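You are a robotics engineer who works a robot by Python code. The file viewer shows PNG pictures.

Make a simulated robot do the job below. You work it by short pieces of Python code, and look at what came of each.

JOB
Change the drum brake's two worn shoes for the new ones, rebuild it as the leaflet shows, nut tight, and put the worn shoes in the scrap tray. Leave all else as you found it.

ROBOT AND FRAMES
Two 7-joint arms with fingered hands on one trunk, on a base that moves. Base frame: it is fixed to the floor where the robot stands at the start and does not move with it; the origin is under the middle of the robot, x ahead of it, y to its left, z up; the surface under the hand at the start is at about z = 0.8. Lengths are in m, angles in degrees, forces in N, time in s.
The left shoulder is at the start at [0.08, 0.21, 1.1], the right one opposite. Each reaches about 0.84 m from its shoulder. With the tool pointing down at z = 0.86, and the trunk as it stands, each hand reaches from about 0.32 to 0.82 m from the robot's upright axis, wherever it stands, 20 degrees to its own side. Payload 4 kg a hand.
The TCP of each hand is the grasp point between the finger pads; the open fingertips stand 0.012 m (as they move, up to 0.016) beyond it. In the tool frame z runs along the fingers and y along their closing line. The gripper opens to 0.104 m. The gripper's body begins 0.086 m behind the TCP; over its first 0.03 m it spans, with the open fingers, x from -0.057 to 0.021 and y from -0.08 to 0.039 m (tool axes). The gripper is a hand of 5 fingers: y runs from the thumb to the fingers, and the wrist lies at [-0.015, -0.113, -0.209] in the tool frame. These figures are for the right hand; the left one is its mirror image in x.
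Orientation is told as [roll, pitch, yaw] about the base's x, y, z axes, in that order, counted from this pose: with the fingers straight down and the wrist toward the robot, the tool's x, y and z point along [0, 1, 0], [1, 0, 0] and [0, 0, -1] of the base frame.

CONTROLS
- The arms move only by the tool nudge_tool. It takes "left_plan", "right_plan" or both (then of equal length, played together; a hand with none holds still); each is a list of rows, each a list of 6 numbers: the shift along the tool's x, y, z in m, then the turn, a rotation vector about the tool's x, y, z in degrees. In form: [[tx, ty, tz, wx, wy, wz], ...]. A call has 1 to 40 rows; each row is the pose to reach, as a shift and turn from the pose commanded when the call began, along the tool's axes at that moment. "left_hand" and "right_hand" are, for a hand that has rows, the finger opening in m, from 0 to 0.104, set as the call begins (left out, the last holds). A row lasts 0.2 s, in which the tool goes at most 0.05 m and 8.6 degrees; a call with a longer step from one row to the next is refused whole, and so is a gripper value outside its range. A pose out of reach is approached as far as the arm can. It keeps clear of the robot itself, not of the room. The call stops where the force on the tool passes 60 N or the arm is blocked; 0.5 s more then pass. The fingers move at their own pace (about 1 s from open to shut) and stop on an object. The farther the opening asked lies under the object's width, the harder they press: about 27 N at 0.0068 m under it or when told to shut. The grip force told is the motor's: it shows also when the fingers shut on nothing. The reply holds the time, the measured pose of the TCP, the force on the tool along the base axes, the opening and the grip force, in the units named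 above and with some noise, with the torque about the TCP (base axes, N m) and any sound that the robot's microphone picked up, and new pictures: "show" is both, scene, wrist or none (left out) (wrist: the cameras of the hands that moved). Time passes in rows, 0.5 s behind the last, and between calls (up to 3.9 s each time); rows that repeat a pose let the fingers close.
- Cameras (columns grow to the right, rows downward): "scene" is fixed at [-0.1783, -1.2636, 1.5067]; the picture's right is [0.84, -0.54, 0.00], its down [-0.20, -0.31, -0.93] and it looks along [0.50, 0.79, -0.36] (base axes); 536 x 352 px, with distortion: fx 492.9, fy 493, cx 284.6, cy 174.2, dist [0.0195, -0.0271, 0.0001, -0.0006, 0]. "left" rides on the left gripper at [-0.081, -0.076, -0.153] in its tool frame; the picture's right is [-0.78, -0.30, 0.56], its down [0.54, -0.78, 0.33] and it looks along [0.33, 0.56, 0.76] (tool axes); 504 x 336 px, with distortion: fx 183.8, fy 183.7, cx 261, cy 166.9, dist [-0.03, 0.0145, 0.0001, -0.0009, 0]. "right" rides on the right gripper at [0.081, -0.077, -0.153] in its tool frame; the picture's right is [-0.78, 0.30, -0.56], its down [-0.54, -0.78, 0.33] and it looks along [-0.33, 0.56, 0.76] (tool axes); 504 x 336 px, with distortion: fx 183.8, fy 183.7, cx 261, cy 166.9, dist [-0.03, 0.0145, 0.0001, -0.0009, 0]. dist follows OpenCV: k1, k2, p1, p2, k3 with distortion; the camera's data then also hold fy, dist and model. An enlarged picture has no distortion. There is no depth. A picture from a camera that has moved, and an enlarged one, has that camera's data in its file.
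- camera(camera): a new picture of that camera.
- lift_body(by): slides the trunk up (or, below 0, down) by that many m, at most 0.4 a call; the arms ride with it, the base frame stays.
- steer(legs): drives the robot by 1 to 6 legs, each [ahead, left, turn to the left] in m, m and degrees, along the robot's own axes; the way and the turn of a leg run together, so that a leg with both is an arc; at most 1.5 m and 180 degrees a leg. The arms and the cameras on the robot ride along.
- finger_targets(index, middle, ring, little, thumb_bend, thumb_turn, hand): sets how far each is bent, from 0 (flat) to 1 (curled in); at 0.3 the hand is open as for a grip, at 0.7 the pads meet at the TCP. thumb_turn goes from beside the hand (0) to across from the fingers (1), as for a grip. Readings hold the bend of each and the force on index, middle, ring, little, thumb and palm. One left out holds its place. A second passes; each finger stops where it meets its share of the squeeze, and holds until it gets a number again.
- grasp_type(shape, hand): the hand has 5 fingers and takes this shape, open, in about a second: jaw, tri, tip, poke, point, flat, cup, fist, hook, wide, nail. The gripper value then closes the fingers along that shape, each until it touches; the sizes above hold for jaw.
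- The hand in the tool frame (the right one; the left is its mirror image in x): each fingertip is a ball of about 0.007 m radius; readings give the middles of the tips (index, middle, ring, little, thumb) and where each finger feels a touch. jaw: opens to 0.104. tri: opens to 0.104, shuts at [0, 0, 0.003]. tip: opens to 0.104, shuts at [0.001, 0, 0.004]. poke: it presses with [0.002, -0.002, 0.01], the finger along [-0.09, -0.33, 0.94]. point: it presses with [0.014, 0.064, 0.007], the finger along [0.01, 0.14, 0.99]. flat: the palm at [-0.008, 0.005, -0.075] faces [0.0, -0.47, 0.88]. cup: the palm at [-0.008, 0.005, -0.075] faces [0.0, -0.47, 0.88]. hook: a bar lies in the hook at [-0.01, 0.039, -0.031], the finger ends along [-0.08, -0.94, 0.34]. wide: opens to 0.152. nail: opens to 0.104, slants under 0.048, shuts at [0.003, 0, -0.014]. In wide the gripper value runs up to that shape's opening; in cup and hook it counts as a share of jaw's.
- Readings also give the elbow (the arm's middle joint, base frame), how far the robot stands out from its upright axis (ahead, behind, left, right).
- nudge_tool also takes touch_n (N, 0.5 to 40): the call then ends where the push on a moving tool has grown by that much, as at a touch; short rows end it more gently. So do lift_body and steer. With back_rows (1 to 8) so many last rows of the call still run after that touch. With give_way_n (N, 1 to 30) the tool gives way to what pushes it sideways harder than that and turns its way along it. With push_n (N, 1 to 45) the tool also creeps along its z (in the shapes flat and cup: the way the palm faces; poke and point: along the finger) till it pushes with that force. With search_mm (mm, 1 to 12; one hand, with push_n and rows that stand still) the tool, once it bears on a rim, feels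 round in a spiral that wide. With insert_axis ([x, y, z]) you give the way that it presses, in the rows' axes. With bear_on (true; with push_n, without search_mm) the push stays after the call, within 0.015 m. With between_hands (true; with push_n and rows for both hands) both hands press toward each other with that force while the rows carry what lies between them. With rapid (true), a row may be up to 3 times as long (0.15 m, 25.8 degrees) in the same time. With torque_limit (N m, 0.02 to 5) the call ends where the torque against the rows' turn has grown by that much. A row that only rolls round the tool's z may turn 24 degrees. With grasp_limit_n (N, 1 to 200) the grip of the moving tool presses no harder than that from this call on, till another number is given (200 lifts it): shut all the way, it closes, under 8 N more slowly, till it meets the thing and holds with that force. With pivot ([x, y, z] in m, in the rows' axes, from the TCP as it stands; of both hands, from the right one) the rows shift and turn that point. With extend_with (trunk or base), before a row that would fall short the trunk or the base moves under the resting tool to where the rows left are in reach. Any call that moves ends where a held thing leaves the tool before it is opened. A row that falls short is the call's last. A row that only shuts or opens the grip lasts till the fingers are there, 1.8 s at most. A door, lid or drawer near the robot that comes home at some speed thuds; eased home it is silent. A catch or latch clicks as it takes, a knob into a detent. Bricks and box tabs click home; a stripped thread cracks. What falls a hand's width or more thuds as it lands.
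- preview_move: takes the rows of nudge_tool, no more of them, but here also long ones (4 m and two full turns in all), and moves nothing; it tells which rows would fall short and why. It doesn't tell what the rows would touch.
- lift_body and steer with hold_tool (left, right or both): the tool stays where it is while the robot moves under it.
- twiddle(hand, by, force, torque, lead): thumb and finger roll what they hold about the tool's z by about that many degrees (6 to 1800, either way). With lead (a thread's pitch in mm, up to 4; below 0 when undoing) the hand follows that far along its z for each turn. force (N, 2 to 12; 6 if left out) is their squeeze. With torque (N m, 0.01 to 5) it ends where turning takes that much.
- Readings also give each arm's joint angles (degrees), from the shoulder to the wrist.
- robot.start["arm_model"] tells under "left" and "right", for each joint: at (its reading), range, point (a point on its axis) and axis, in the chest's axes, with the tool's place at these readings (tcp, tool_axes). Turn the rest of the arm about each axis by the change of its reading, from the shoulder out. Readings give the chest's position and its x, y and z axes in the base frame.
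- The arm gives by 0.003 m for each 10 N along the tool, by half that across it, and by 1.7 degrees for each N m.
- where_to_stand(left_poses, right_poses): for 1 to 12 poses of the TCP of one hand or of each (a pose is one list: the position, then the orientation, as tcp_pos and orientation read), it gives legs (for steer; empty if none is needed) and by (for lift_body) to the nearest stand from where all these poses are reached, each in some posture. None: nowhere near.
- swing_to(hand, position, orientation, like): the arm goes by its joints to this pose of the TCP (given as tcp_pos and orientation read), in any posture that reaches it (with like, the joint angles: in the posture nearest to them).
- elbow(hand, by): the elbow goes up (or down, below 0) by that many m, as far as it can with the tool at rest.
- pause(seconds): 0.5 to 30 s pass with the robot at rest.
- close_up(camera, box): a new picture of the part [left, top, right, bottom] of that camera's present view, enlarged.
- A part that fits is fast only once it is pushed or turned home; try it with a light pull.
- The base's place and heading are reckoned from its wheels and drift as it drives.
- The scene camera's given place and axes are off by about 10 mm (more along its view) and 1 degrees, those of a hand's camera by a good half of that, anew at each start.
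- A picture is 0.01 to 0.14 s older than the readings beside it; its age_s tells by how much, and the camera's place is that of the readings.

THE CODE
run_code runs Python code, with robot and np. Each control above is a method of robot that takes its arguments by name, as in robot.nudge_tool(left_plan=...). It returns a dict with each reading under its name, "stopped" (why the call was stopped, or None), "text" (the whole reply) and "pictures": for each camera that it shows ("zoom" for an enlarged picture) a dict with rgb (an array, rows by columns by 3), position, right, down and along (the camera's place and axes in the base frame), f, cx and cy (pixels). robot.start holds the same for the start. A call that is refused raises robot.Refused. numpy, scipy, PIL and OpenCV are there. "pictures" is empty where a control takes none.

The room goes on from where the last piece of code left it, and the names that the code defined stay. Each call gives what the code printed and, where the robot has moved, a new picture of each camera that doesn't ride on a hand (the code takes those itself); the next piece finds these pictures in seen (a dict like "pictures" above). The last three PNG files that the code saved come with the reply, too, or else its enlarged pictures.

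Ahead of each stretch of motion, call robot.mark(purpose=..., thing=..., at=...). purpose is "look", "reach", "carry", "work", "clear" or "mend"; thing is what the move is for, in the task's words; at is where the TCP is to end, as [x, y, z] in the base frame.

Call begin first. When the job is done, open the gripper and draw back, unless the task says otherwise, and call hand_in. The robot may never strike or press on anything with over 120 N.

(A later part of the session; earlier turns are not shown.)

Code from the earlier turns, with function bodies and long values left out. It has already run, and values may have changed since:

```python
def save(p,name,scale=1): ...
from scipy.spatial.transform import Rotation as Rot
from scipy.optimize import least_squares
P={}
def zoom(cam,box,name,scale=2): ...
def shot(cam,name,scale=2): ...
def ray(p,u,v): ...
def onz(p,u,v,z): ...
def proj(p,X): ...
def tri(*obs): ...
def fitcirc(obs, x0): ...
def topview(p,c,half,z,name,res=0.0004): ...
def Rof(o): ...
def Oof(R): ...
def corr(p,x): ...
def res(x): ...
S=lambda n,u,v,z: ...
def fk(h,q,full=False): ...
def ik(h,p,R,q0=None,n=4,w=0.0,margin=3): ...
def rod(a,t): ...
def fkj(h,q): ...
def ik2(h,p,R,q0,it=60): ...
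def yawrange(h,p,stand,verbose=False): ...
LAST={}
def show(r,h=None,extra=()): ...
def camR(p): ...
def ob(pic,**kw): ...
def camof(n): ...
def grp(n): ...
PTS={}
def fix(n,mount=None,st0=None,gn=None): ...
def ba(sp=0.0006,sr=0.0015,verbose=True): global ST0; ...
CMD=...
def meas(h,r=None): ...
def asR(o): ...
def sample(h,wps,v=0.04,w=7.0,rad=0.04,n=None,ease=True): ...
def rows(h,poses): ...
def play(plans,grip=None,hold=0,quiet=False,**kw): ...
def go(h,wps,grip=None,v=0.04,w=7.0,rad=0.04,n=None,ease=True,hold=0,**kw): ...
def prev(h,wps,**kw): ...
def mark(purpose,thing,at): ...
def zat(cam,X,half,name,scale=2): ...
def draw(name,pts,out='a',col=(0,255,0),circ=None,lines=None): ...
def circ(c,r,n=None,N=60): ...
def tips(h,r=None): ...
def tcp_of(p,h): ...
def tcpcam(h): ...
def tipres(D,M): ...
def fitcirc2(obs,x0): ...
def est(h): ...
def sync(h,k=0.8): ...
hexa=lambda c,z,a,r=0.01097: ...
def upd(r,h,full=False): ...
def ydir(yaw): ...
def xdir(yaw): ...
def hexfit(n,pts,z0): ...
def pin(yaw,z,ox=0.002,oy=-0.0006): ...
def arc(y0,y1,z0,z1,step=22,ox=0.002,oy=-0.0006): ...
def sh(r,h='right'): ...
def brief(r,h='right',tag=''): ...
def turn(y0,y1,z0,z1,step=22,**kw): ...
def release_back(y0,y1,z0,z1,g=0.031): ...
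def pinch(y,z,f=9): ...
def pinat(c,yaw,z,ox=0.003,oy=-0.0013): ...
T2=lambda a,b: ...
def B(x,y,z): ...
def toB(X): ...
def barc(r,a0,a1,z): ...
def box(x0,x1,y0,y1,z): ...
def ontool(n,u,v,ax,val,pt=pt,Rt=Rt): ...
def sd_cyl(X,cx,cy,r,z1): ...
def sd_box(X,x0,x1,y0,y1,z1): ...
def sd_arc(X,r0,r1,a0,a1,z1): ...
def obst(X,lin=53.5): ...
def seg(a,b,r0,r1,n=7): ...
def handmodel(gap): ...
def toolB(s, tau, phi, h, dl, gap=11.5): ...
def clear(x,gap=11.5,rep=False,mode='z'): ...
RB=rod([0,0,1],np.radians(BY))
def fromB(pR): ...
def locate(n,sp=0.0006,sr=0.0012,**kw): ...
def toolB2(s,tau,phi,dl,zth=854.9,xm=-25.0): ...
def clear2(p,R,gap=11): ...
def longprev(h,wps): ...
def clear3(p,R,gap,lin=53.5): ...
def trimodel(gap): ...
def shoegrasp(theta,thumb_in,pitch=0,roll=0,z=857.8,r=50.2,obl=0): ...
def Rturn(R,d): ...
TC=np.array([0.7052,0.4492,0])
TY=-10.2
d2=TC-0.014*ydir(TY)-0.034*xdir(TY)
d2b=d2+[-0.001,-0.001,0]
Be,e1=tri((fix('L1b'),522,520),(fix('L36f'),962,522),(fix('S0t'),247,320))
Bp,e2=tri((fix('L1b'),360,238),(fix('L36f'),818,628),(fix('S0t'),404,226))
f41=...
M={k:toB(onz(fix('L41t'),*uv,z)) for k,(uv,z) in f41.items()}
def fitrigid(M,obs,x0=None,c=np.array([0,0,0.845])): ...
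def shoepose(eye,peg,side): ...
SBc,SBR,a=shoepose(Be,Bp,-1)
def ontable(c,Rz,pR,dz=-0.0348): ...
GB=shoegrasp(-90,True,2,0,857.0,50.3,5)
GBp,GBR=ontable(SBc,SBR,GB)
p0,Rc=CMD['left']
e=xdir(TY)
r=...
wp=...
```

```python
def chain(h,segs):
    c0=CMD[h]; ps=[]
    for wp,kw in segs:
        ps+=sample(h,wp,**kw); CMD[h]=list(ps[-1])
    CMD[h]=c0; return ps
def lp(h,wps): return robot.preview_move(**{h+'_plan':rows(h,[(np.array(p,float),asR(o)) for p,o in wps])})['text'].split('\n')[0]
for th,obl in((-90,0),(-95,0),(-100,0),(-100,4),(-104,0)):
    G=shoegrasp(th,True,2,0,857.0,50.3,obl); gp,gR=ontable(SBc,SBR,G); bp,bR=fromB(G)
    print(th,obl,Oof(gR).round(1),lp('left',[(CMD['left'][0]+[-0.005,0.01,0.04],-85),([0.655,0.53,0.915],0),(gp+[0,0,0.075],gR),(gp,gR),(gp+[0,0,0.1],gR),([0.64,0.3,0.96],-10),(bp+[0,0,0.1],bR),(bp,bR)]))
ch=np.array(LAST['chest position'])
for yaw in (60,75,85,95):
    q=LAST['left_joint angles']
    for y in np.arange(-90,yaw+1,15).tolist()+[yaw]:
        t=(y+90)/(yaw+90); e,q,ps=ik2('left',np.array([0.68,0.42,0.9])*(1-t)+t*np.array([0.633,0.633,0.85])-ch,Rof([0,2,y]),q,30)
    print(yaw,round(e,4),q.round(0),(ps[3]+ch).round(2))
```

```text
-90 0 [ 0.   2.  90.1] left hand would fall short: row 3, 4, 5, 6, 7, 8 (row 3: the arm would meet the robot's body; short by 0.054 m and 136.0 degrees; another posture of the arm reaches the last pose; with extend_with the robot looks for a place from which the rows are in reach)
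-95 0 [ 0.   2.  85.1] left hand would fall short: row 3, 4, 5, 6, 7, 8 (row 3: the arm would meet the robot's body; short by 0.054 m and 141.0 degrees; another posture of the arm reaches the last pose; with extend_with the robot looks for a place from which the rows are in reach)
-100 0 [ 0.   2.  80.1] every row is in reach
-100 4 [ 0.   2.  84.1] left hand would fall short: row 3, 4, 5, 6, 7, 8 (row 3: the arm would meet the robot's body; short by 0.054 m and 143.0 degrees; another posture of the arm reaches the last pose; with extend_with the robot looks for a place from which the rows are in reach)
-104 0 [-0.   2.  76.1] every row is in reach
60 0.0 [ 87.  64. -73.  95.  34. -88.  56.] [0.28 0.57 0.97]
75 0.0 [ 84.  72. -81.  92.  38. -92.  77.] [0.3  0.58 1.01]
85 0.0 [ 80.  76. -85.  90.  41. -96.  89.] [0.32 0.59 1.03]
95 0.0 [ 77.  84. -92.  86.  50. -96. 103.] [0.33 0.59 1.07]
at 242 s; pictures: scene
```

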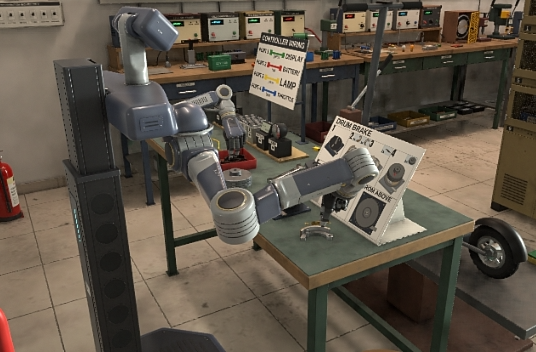

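```python
def rows(h,poses):
    p0,Ra=CMD[h]; out=[]; last=np.zeros(3)
    for p,R in poses:
        v=Rot.from_matrix(Ra.T@R).as_rotvec(degrees=True); n=np.linalg.norm(v)
        if n>90:
            alt=v/n*(n-360)
            if np.linalg.norm(alt-last)<np.linalg.norm(v-last): v=alt
        last=v; out.append([float(x) for x in np.r_[Ra.T@(p-p0),v]])
    return out
GB=shoegrasp(-92,True,2,0,857.0,50.3,4); GBp,GBR=ontable(SBc,SBR,GB); bp,bR=fromB(GB)
print(Oof(GBR),lp('left',[(CMD['left'][0]+[-0.005,0.01,0.04],-85),([0.655,0.53,0.915],0),(GBp+[0,0,0.075],GBR),(GBp,GBR),(GBp+[0,0,0.1],GBR),([0.64,0.3,0.96],-10),(bp+[0,0,0.1],bR),(bp,bR)]))
wp=[(CMD['left'][0]+[-0.005,0.01,0.04],-85),([0.655,0.53,0.915],0),(GBp+[0,-0.003,0.075],Rturn(GBR,-5)),(GBp+[0,0,0.04],GBR)]
r=prev('left',wp,w=8,rad=0.02)
```

```text
[ 0.      2.     92.1201] every row is in reach
26 rows: every row is in reach
left fingertips at the last pose, as now bent (base frame): [[0.643, 0.645, 0.857], [0.625, 0.646, 0.857], [0.61, 0.625, 0.917], [0.599, 0.624, 0.924], [0.635, 0.615, 0.86]]
at 242 s; pictures: scene
```

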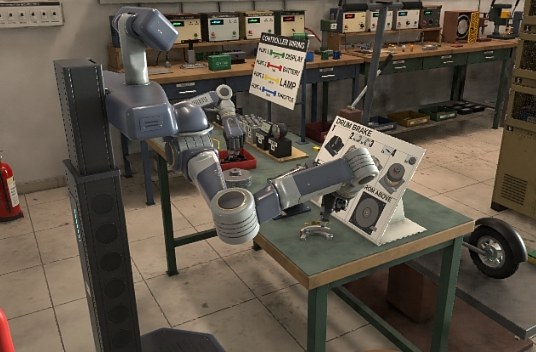

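```python
mark('reach','new shoe',GBp)
r=go('left',wp,grip=0.019,w=8,rad=0.02); sync('left'); print(r['left_fingertips'],r['left_elbow'])
zoom('left',[215,140,345,280],'L45t'); zat('scene',[0.633,0.61,0.83],25,'S45')
```

```text
t 247.4 stopped: None
  left pos [0.6342, 0.6317, 0.8625] ori [0.3, 2.2, 92.1] F [-0.6, 0.6, 0.1] M [-0.02, 0.01, 0.02] gap 0.0196 grip 0.1 ff [0.0, 0.1, 0.0, 0.0, 0.0, 0.0]
  + right_touch [[0.0, 0.0062, 0.0055], None, None, None, [0.0001, -0.0053, 0.0047]]
  + left joints allow a turn about the tool's z of [190.0, -100.0]
    meas-cmd mm [-0.7 -1.   0.3] deg [-0.21  0.29 -0.03] q [75.3, 67.5, -70.9, 87.7, 29.3, -107.9, 86.0] chest z 1.1036
  est left [0.6354 0.6308 0.8615] [ 0.38  2.23 92.12]
[[-0.0094, 0.0165, 0.0047], [0.0088, 0.0176, 0.0042], [0.0247, -0.007, -0.0545], [0.0365, -0.008, -0.0616], [-0.0002, -0.0167, 0.0027]] [0.3403, 0.5714, 0.981]
at 248 s; pictures: scene, L45t.png, S45.png
```

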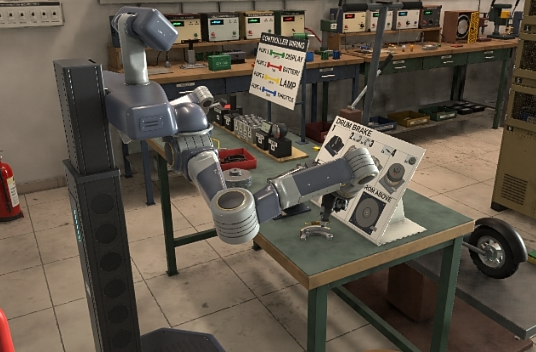

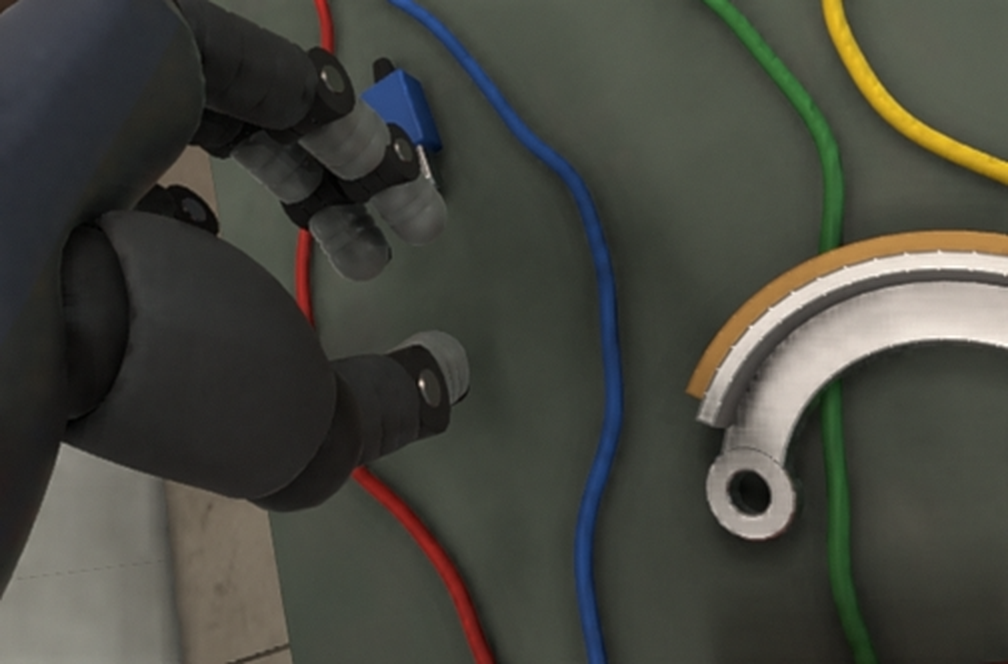

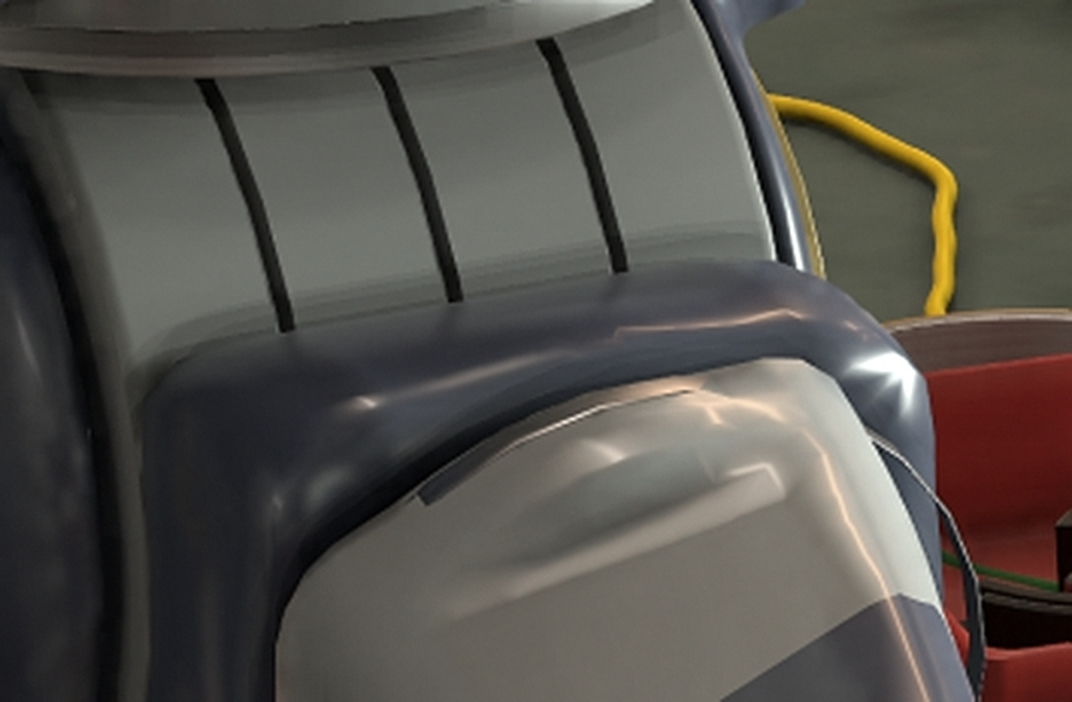

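```python
print(r['text'].split('chest axes')[1]); print([k for k in r.keys() if 'sound' in k])
shot('left','L45f'); zat('left',[0.73,0.6,0.81],95,'L45b'); zoom('scene',[190,120,300,190],'S45b')
```

```text
: [[1.0, -0.002, -0.0018], [0.002, 1.0, 0.0001], [0.0018, -0.0001, 1.0]]
[]
at 248 s; pictures: L45f.png, L45b.png, S45b.png
```

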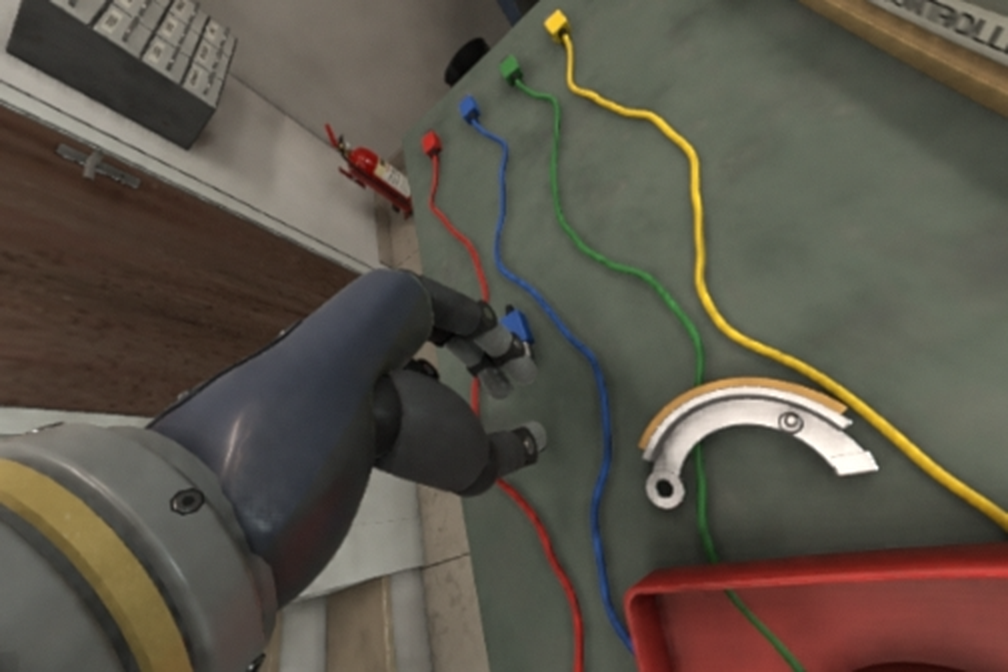

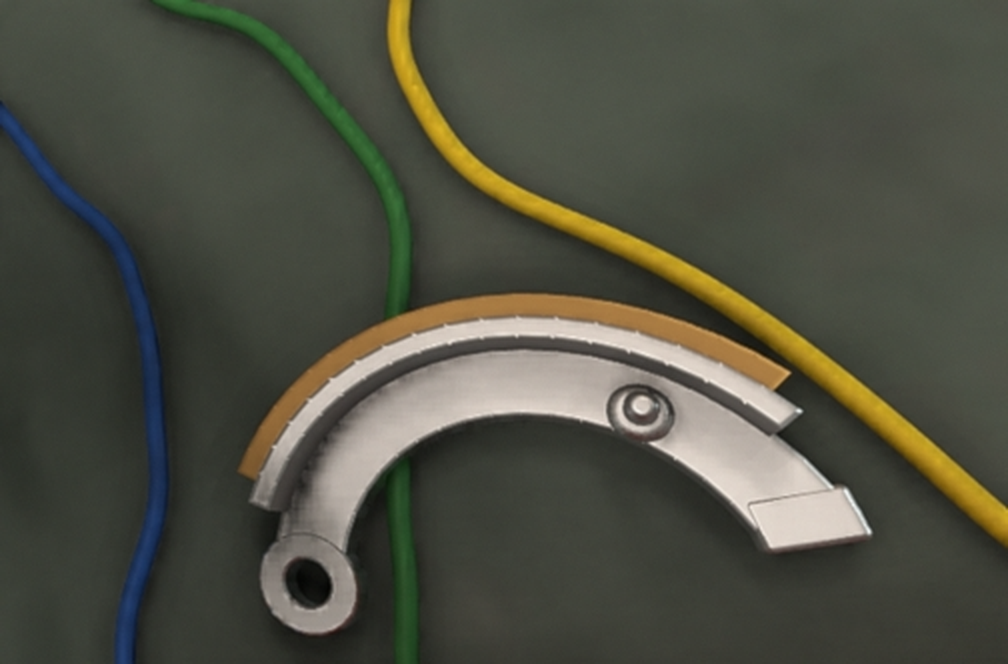

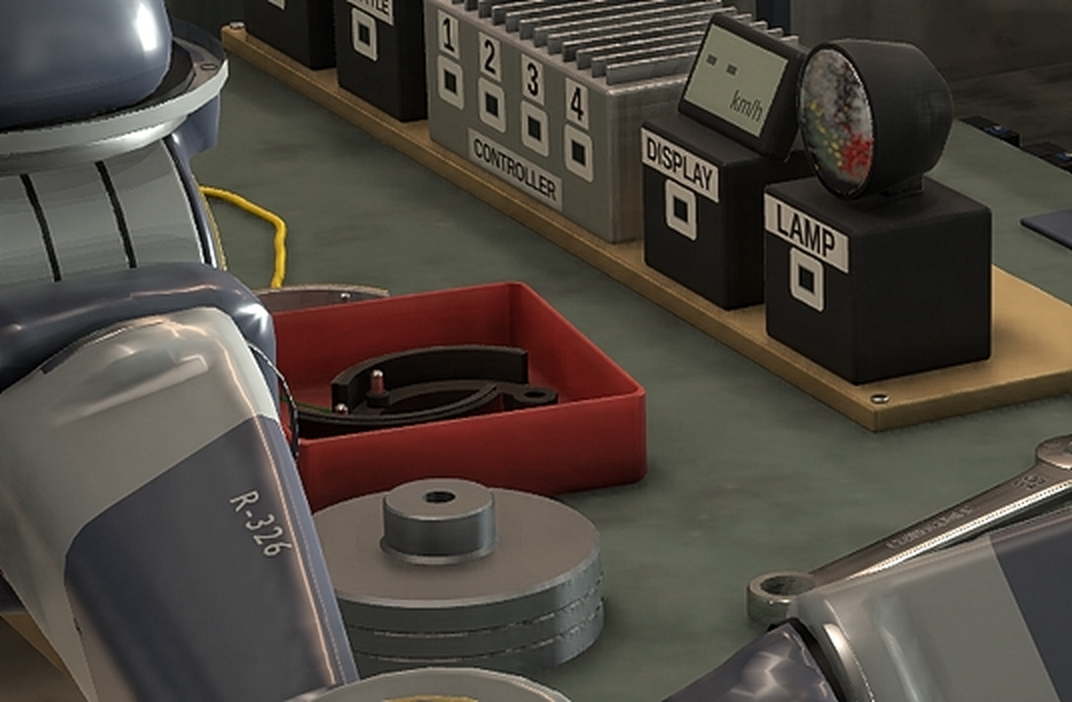

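```python
Be=onz(fix('L45b'),308,582,0.8093); Bp=onz(fix('L45b'),641,403,0.8238); print(Be,Bp,np.linalg.norm((Be-Bp)[:2]))
SBc,SBR,a=shoepose(Be,Bp,-1); print(SBc,a)
def shoelines(T,side):
    arc_=lambda r,a0,a1,z:[T(np.array([r*np.cos(t),side*r*np.sin(t),z])) for t in np.radians(np.linspace(a0,a1,40))]
    cir=lambda x,y,z,r:[T(np.array([x+r*np.cos(t),side*y+r*np.sin(t),z])) for t in np.linspace(0,2*np.pi,40)]
    return [arc_(0.046,30,152,0.8583),arc_(0.05,30,152,0.8583),arc_(0.055,35,147,0.8575),cir(0.0391,0.011,0.8443,0.0045),cir(0.0391,0.011,0.8443,0.0093),cir(-0.025,0.029,0.8588,0.0016),[T(np.array([x,side*y,0.8443])) for x,y in((-0.033,0.0042),(-0.048,0.0042),(-0.048,0.0125),(-0.033,0.0125),(-0.033,0.0042))]]
draw('L45b',[],'a',lines=shoelines(lambda X:SBc+SBR@X+[0,0,-0.035],-1))
GBp,GBR=ontable(SBc,SBR,GB); print(GBp,Oof(GBR))
print(lp('left',[(GBp+[0,0,0.03],GBR),(GBp,GBR),(GBp+[0,0,0.1],GBR),([0.64,0.3,0.96],-10),(bp+[0,0,0.1],bR),(bp,bR)]))
```

```text
[0.6749 0.5726 0.8093] [0.7413 0.5784 0.8238] 0.06666573210832667
[0.7113 0.5545 0.    ] 169.2620188412577
[0.7224 0.6037 0.8222] [ 0.     2.    81.262]
every row is in reach
at 248 s; pictures: scene, a.png
```

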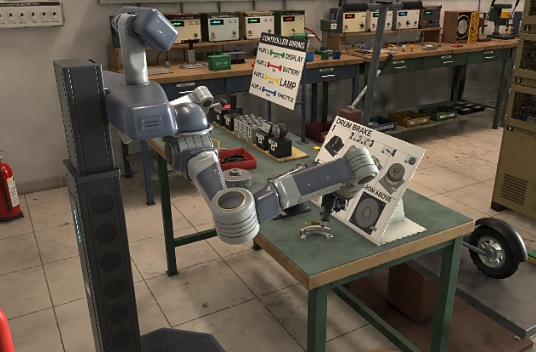

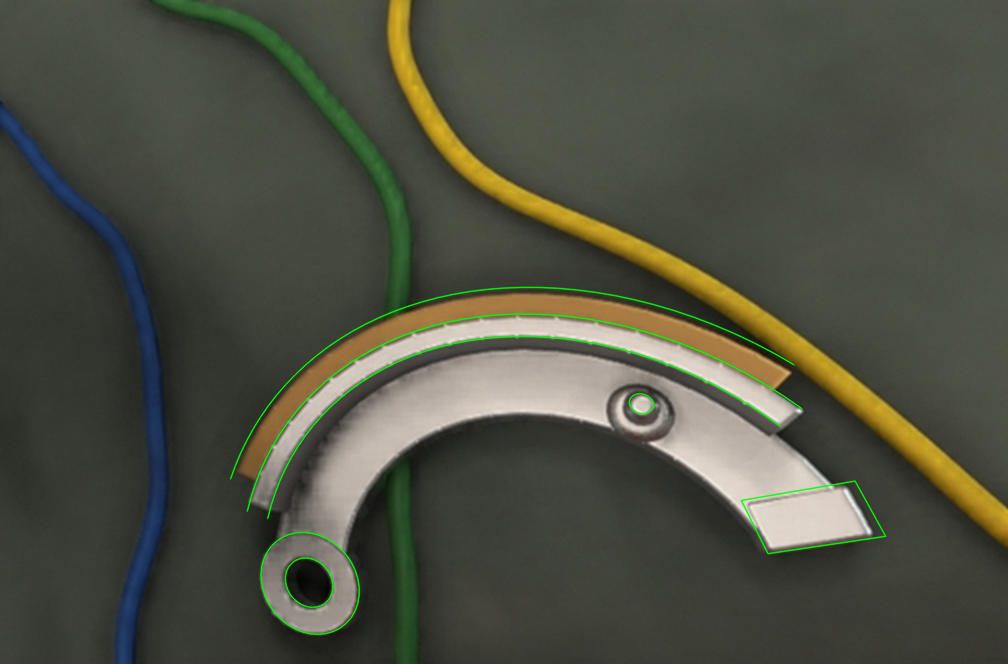

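```python
GB=shoegrasp(-92,True,2,0,857.0,50.0,4); GBp,GBR=ontable(SBc,SBR,GB)
mark('reach','new shoe',GBp)
r=go('left',[(GBp+[-0.012,0.003,0.04],GBR),(GBp+[0,0,0.022],GBR)],v=0.025,rad=0.012); sync('left')
zoom('left',[215,140,345,280],'L46t')
draw('L46t',[],'a',lines=shoelines(lambda X:SBc+SBR@X+[0,0,-0.035],-1))
```

```text
t 249.4 stopped: None
  left pos [0.7213, 0.6033, 0.845] ori [0.0, 2.1, 81.3] F [-0.1, -0.4, -0.1] M [0.01, 0.0, 0.03] gap 0.0196 grip 0.1 ff [0.0, 0.1, 0.1, 0.0, 0.1, 0.0]
  + right_touch [[0.0, 0.0053, 0.0059], None, None, None, [-0.0005, -0.0055, 0.0036]]
  + left joints allow a turn about the tool's z of [150.0, -80.0]
    meas-cmd mm [-1.  -0.1  0.8] deg [-0.1   0.02  0.04] q [62.7, 69.2, -71.3, 75.7, 29.3, -98.5, 82.0] chest z 1.101
  est left [0.7222 0.6018 0.8437] [-0.08  2.12 81.3 ]
at 249 s; pictures: scene, L46t.png, a.png
```

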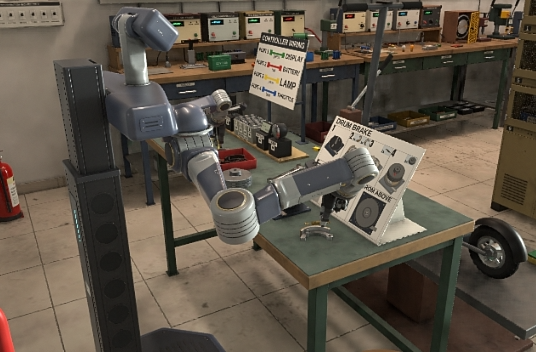

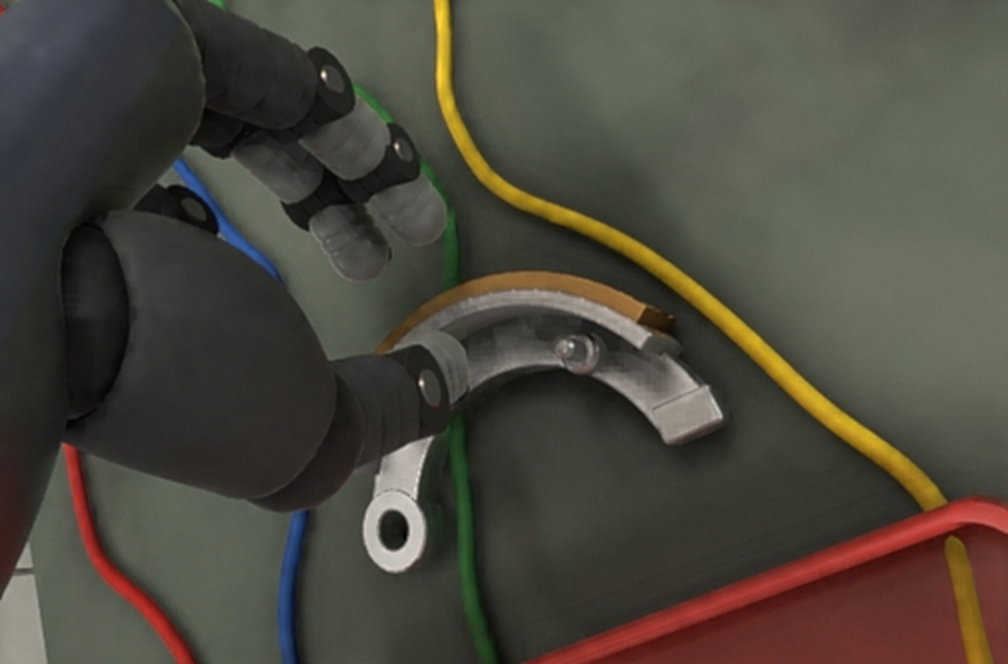

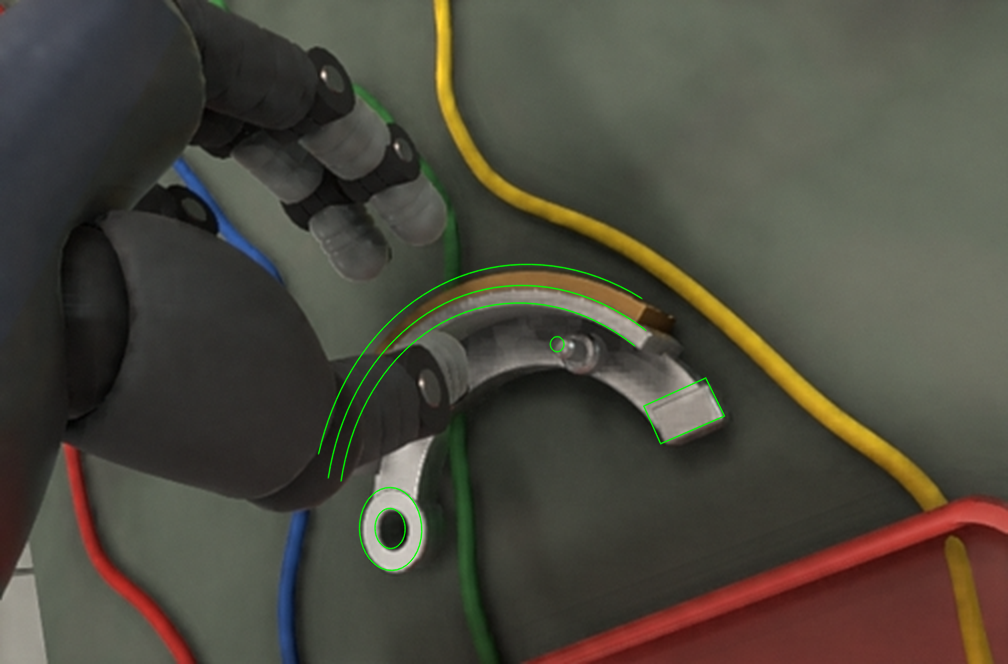

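```python
tg=GBp+[0.0005,-0.0005,-0.0003]
r=go('left',[(tg,GBR)],v=0.004,touch_n=3); sh(r,'left')
r=play({'left':[tuple(CMD['left'])]},{'left':0.0},hold=5,grasp_limit_n=14); sh(r,'left'); print(r['left_fingertips'])
zoom('left',[215,140,345,280],'L47t')
p0=CMD['left'][0].copy(); bp,bR=fromB(GB); mark('carry','new shoe',bp)
r=go('left',[(p0+[0,0,0.04],None)],v=0.015); sh(r,'left'); print(r['left_fingertips'])
zoom('left',[215,140,345,280],'L48t')
```

```text
t 251.5 stopped: None
  left pos [0.7212, 0.6041, 0.8223] ori [0.0, 2.1, 81.3] F [-0.1, -0.1, -0.7] M [0.0, 0.02, 0.01] gap 0.0196 grip 0.1 ff [0.1, 0.1, 0.0, 0.1, 0.0, 0.1]
  + right_touch [[0.0001, 0.0071, 0.0048], None, None, None, [-0.0003, -0.0053, 0.0042]]
  + left joints allow a turn about the tool's z of [150.0, -80.0]
    meas-cmd mm [-1.6  1.2  0.4] deg [-0.1   0.02  0.04] q [62.7, 67.5, -73.4, 74.4, 28.4, -95.6, 83.3] chest z 1.1009
    tips [-0.0094, 0.0165, 0.0047] [-0.0002, -0.0167, 0.0027] touch None meanF None
t 253.9 stopped: None
  left pos [0.7207, 0.6039, 0.8221] ori [-0.1, 2.1, 81.3] F [-0.4, 0.9, 0.8] M [0.0, 0.02, 0.0] gap 0.0053 grip 14.1 ff [6.7, 5.6, 0.1, 0.0, 11.9, 0.1]
  + left_mean force [0.06, 0.04, 0.07]
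  + left_touch [[-0.0075, 0.0045, 0.0035], [0.008, 0.0044, 0.0032], None, None, [-0.0005, -0.0048, 0.0018]]
  + right_mean force [0.05, -0.03, 0.02]
  + right_touch [[-0.0001, 0.0065, 0.0053], None, None, None, [0.0005, -0.0048, 0.0036]]
  + left joints allow a turn about the tool's z of [150.0, -80.0]
    meas-cmd mm [-2.1  1.   0.2] deg [-0.11 -0.08  0.04] q [62.8, 67.4, -73.4, 74.6, 28.4, -95.7, 83.3] chest z 1.1009
    tips [-0.0081, 0.0085, 0.0034] [0.0, -0.009, 0.0022] touch [[-0.0075, 0.0045, 0.0035], [0.008, 0.0044, 0.0032], None, None, [-0.0005, -0.0048, 0.0018]] meanF [0.06, 0.04, 0.07]
[[-0.0081, 0.0085, 0.0034], [0.0091, 0.0096, 0.0032], [0.0253, -0.0065, -0.0648], [0.0374, -0.0058, -0.0703], [0.0, -0.009, 0.0022]]
t 255.4 stopped: None
  left pos [0.7224, 0.605, 0.862] ori [-0.1, 2.1, 81.3] F [0.9, 0.0, -0.8] M [0.01, 0.05, -0.03] gap 0.0053 grip 13.7 ff [6.6, 5.6, 0.0, 0.0, 11.9, 0.0]
  + left_touch [[-0.0075, 0.0039, 0.0042], [0.0074, 0.0047, 0.0042], None, None, [-0.0009, -0.0035, 0.0019]]
  + right_touch [[0.0005, 0.0059, 0.0045], None, None, None, [0.0002, -0.0048, 0.0041]]
  + left joints allow a turn about the tool's z of [150.0, -80.0]
    meas-cmd mm [-0.4  2.1  0.1] deg [-0.11 -0.08  0.04] q [62.4, 71.0, -69.9, 75.9, 30.4, -100.2, 81.2] chest z 1.1009
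    tips [-0.0081, 0.0085, 0.0034] [0.0, -0.009, 0.0022] touch [[-0.0075, 0.0039, 0.0042], [0.0074, 0.0047, 0.0042], None, None, [-0.0009, -0.0035, 0.0019]] meanF None
[[-0.0081, 0.0085, 0.0034], [0.0091, 0.0096, 0.0032], [0.0245, -0.0049, -0.0654], [0.0369, -0.0059, -0.0704], [0.0, -0.009, 0.0022]]
at 255 s; pictures: scene, L47t.png, L48t.png
```

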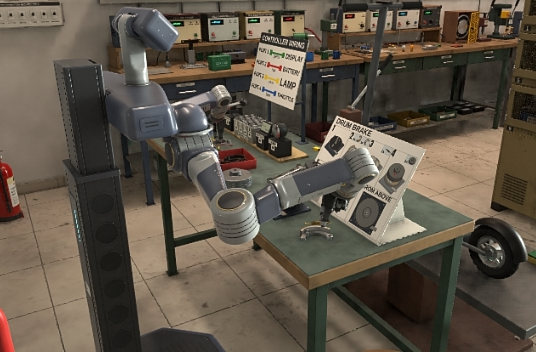

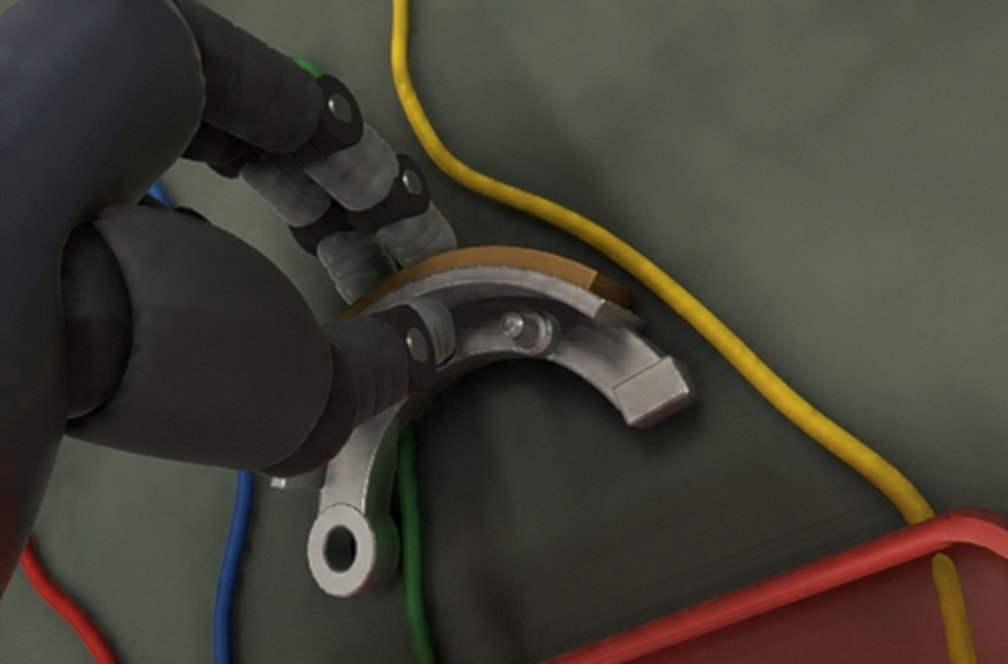

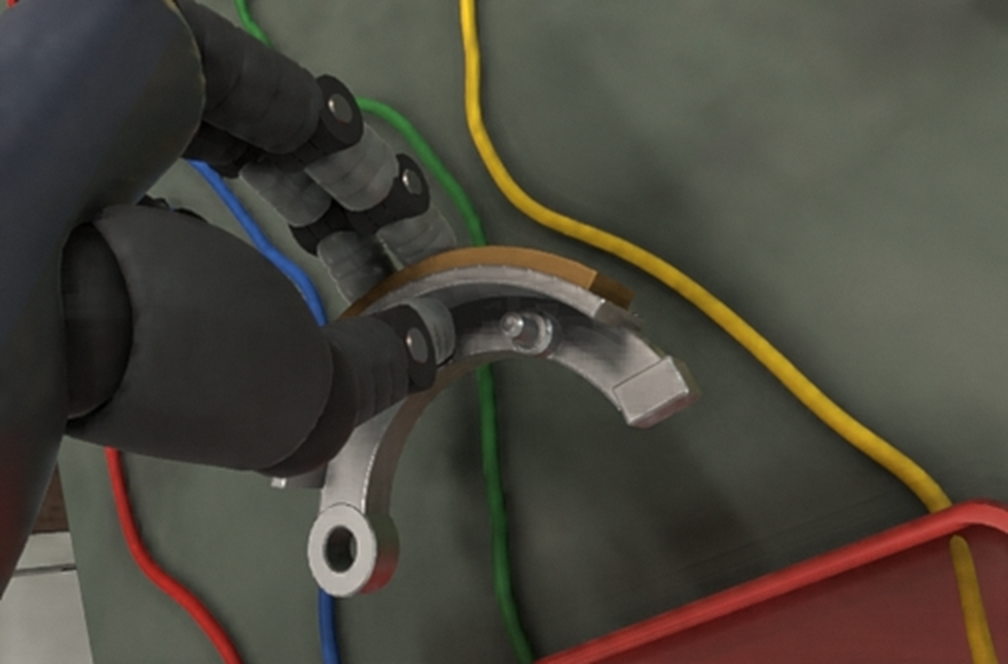

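```python
def SM(side): return {'eye':np.array([0.0391,side*0.011,0.8443]),'peg':np.array([-0.025,side*0.029,0.8588]),'t_if':np.array([-0.0337,side*0.0123,0.8443]),'t_in':np.array([-0.0337,side*0.0045,0.8443]),'t_on':np.array([-0.0465,side*0.0045,0.8443]),'t_of':np.array([-0.0465,side*0.0123,0.8443])}
def fitflat(n,side,c0,a0,**kw):
    M=SM(side); X=np.array([M[k] for k in kw]); uv=np.array(list(kw.values()),float); w=np.array([1 if k in('eye','peg') else 0.4 for k in kw])[:,None]
    T=lambda x:X@rod([0,0,1],x[3]).T+x[:3]
    s=least_squares(lambda x:np.r_[((proj(fix(n),T(x))-uv)*w).ravel(),(x[2]+0.035)/0.0007],[c0[0],c0[1],-0.035,np.radians(a0)],x_scale=0.001)
    print('fitflat',s.x[:3],np.degrees(s.x[3]),s.fun.round(1)); return s.x[:3],rod([0,0,1],s.x[3])
c,Rz=fitflat('L47t',-1,SBc,169,eye=(340,550),peg=(511,324),t_if=(613,388),t_in=(630,426),t_on=(690,391),t_of=(668,356))
pt,Rt=tcp_of(P['L47t'],'left')
HB=(Rz.T@(pt-c),Rz.T@Rt); print('hand in shoe frame',HB[0]*1000,Oof(HB[1]))
def place(H,side,swing=0,dz=0,dxy=(0,0)):
    # hand pose for the shoe on its pin, swung outward by swing degrees
    e=np.array([0.0391,side*0.011,0]); Rs=rod([0,0,1],np.radians(-side*swing)); pin_=toB(PTS['ancL' if side>0 else 'ancR'])*[1,1,0]
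    p=Rs@(H[0]-e)+pin_+[dxy[0],dxy[1],dz]; return B(*p),RB@Rs@H[1]
bp,bR=place(HB,-1,2.0); print(bp,Oof(bR))
print([clear3(toB(bp)*1000+[0,0,dz],RB.T@bR,3.5)[0].get('thumb-stud') for dz in(0,8,16,24)])
p0=CMD['left'][0]
wp=[(p0+[-0.01,-0.02,0.09],Rturn(CMD['left'][1],-15)),([0.66,0.28,0.965],-15),(bp+[0,0,0.11],bR),(bp+[0,0,0.025],bR)]
r=prev('left',wp,w=7.5,rad=0.025)
```

```text
fitflat [ 0.716   0.5547 -0.0333] 173.50157865971548 [ 2.2 -1.2 -1.8  1.1 -0.2 -0.2  0.8 -0.4 -0.3  1.  -0.  -0.   2.5]
hand in shoe frame [ -3.0132 -48.9155 854.7486] [ -0.2021   1.9707 -92.2425]
[ 0.6444 -0.0529  0.8547] [ -0.2021   1.9707 -93.1204]
[0.9, None, None, None]
28 rows: every row is in reach
left fingertips at the last pose, as now bent (base frame): [[0.635, -0.059, 0.874], [0.652, -0.061, 0.875], [0.669, -0.051, 0.943], [0.681, -0.051, 0.949], [0.644, -0.043, 0.877]]
at 255 s; pictures: scene
```

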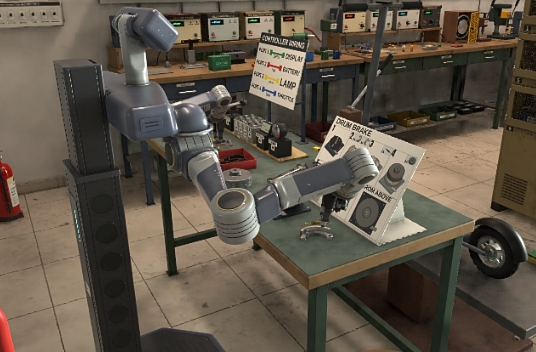

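```python
wp[-1]=(bp+[0,0,0.027],bR)
r=go('left',wp,w=7.5,rad=0.025); sh(r,'left'); sync('left')
zoom('left',[215,140,345,280],'L49t'); zat('right',B(0,-0.01,0.86),42,'R49b'); zoom('right',[215,150,305,250],'R49t')
```

```text
t 262.1 stopped: None
  left pos [0.6436, -0.0523, 0.88] ori [-0.3, 2.3, -93.1] F [1.0, 0.1, -0.6] M [-0.02, 0.0, 0.0] gap 0.0057 grip 14.2 ff [6.6, 5.7, 0.0, 0.0, 12.0, 0.0]
  + left_touch [[-0.008, 0.0032, 0.0041], [0.0074, 0.0039, 0.0032], None, None, [-0.0009, -0.0041, 0.0019]]
  + right_touch [[-0.0005, 0.006, 0.0048], None, None, None, [-0.0001, -0.005, 0.0041]]
  + left joints allow a turn about the tool's z of [80.0, -180.0]
    meas-cmd mm [-0.8  0.6 -1.7] deg [0.33 0.08 0.02] q [1.9, 73.0, -69.2, 76.1, 82.3, -73.5, -25.0] chest z 1.1037
    tips [-0.0081, 0.0085, 0.0034] [0.0, -0.009, 0.0022] touch [[-0.008, 0.0032, 0.0041], [0.0074, 0.0039, 0.0032], None, None, [-0.0009, -0.0041, 0.0019]] meanF None
  est left [ 0.6439 -0.0534  0.8793] [ -0.35   2.42 -93.1 ]
at 262 s; pictures: scene, L49t.png, R49b.png, R49t.png
```

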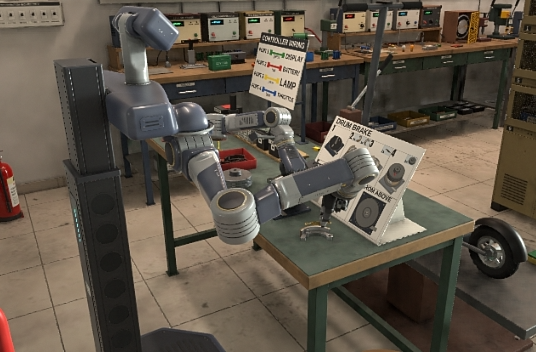

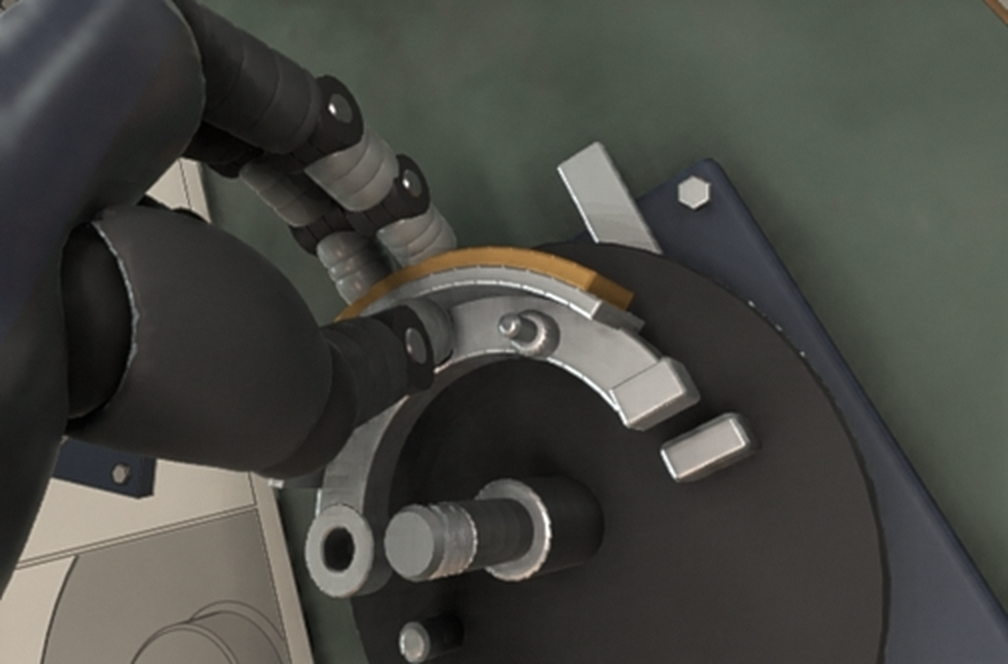

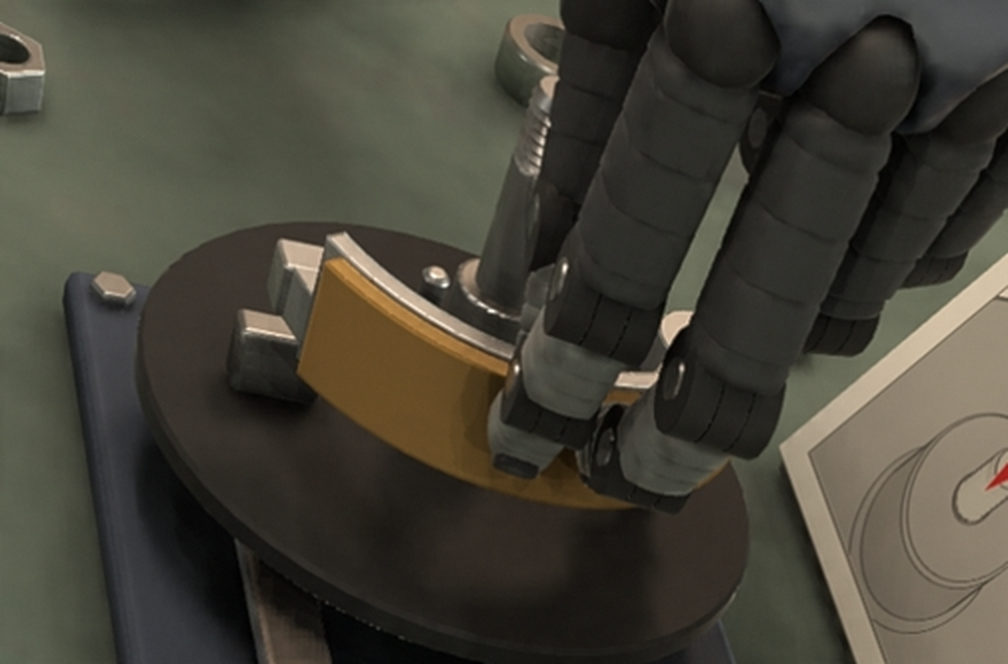

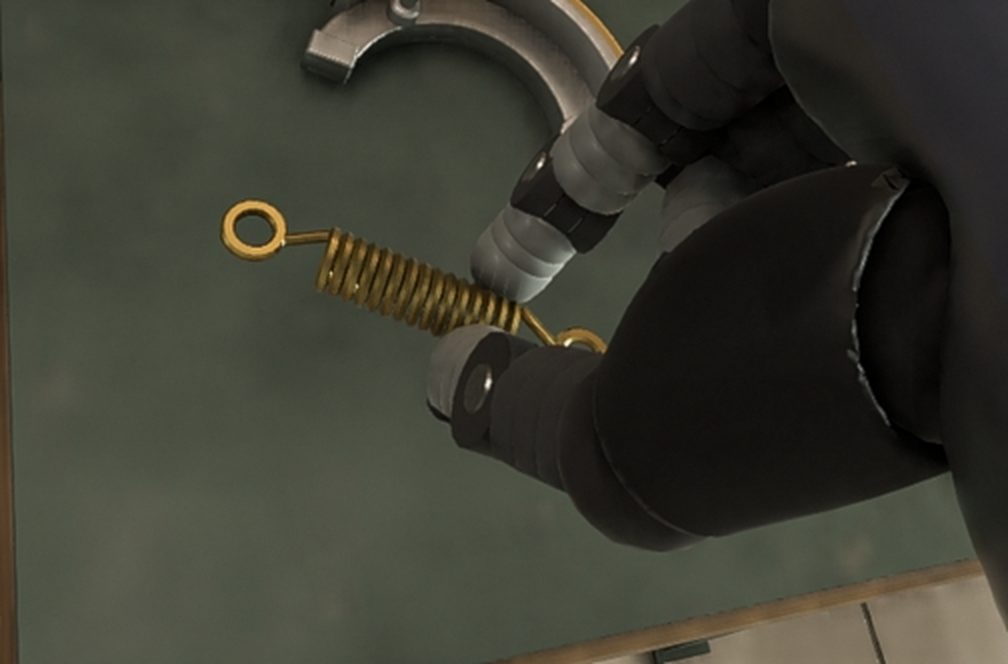

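```python
pt,Rt=locate('L49t',stud=(410,544),ancL=(412,643),bNR=(694,192),lv1=(599,141),lv2=(557,167))
PTS['camNL']=tri((fix('R43b'),262,291),(fix('L39t'),722,512),(fix('L40t'),691,518))[0]; print(toB(PTS['camNL'])*1000)
locate('R49b',bNL=(113,286),leaf=(780,446))
M=SM(-1); M['rim_i']=np.array([-0.0406,-0.0217,0.8583]); M['rim_o']=np.array([-0.0441,-0.0236,0.8583])
x,T=fitrigid(M,[('L49t','eye',339,551),('L49t','peg',511,325),('L49t','t_in',630,426),('L49t','t_on',688,391),('L49t','rim_i',594,318),('L49t','rim_o',604,301),('R49b','peg',436,273),('R49b','rim_i',346,234),('R49b','rim_o',327,235),('R49b','t_on',280,240)],np.r_[0,0,0.025,0,0,0])
print('eye',toB(T(x,M['eye']))*1000,'eye bottom',toB(T(x,M['eye']-[0,0,0.0098]))*1000,'pin',toB(PTS['ancR'])*1000,'toe',toB(T(x,M['t_in']))*1000)
print('peg tri',[toB(v)*1000 if i==0 else v for i,v in enumerate(tri((fix('L49t'),511,325),(fix('R49b'),436,273)))])
print('by table fit: eye',toB(pt+Rt@HB[1].T@(M['eye']-HB[0]))*1000,'peg',toB(pt+Rt@HB[1].T@(M['peg']-HB[0]))*1000)
```

```text
locate L49t tcp [ 0.6437 -0.0526  0.8786] [ -0.4    2.51 -93.07] res [ 0.1 -0.   1.3  0.8  0.1  0.5 -1.7  0.2  1.2 -0.6]
[-47.9925   3.377  845.9734]
locate R49b tcp [ 0.5572 -0.3362  0.9178] [15.14 -1.59 56.32] res [ 0.2 -2.3 -0.4  1.8]
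shift mm [-0.6  -1.03 24.21] rot deg [ 1.17 -0.95  2.33] sd [0.13 0.17 0.32] [0.54 0.33 0.23] res [ 0.1 -0.3 -1.7 -0.   0.7 -0.7 -0.2  2.8 -1.4  0.2 -0.7 -0.8  0.9 -0.3 -1.9 -0.9 -0.1  1.3 -2.1  0.4]
eye [ 38.9252 -10.4165 868.9519] eye bottom [ 39.0842 -10.2123 859.1553] pin [ 39.1789 -10.8726 851.0482] toe [-34.0699  -6.8722 867.8414]
peg tri [array([-24.8042, -31.1867, 881.83  ]), [0.0001, 0.0001]]
by table fit: eye [ 38.4246 -10.549  868.3562] peg [-24.9358 -30.9721 882.8819]
at 262 s; pictures: none, as the robot has not moved
```

```python
CMD['left']=[pt.copy(),Rt.copy()]
Rc=Rot.from_rotvec(RB@np.radians([-0.6,0.5,0])).as_matrix()@Rt
eye=0.5*(T(x,M['eye']-[0,0,0.0098])+pt+Rt@HB[1].T@(M['eye']-[0,0,0.0098]-HB[0]))
ev=Rt.T@(eye-pt)  # eye's lower mouth in the tool frame
tg=lambda z:np.r_[PTS['ancR'][:2],z]-Rc@ev
print(tg(0.8345),eye)
r=go('left',[(tg(0.855),Rc),(tg(0.831),Rc)],v=0.002,rad=0.001,ease=False,touch_n=3); sh(r,'left'); print(r['left_fingertips'])
zoom('left',[215,140,345,280],'L50t'); zat('right',B(0,-0.01,0.86),42,'R50b')
```

```text
[ 0.6443 -0.053   0.855 ] [ 0.6866 -0.015   0.8589]
t 264.6 stopped: stopped in row 10 (left hand): the force on the tool changed by as much as was asked; the commanded pose now lies on the row's line, as far along as the tool got
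  left pos [0.6443, -0.053, 0.8651] ori [-0.7, 1.8, -93.2] F [-1.3, -1.8, 0.8] M [0.03, -0.02, -0.05] gap 0.0057 grip 14.3 ff [7.0, 6.4, 0.0, 0.1, 14.3, 0.0]
  + left_touch [[-0.0077, 0.0044, 0.004], [0.0073, 0.0055, 0.0019], None, None, [-0.0013, -0.0047, 0.0043]]
  + right_touch [[0.0005, 0.0064, 0.0048], None, None, None, [-0.0001, -0.0046, 0.0047]]
  + left joints allow a turn about the tool's z of [80.0, -180.0]
  + stopped in row 10 (left hand) the force on the tool changed by as much as was asked; the commanded pose now lies on the row's line, as far along as the tool got
    meas-cmd mm [0. 0. 0.] deg [-0.12 -0.19 -0.11] q [2.1, 71.0, -69.5, 75.5, 81.8, -72.3, -26.5] chest z 1.1037
    tips [-0.0088, 0.0093, 0.0039] [0.0, -0.0079, 0.001] touch [[-0.0077, 0.0044, 0.004], [0.0073, 0.0055, 0.0019], None, None, [-0.0013, -0.0047, 0.0043]] meanF None
[[-0.0088, 0.0093, 0.0039], [0.0082, 0.0091, 0.0031], [0.0252, -0.0049, -0.0649], [0.0369, -0.0059, -0.0704], [0.0, -0.0079, 0.001]]
at 265 s; pictures: scene, L50t.png, R50b.png
```

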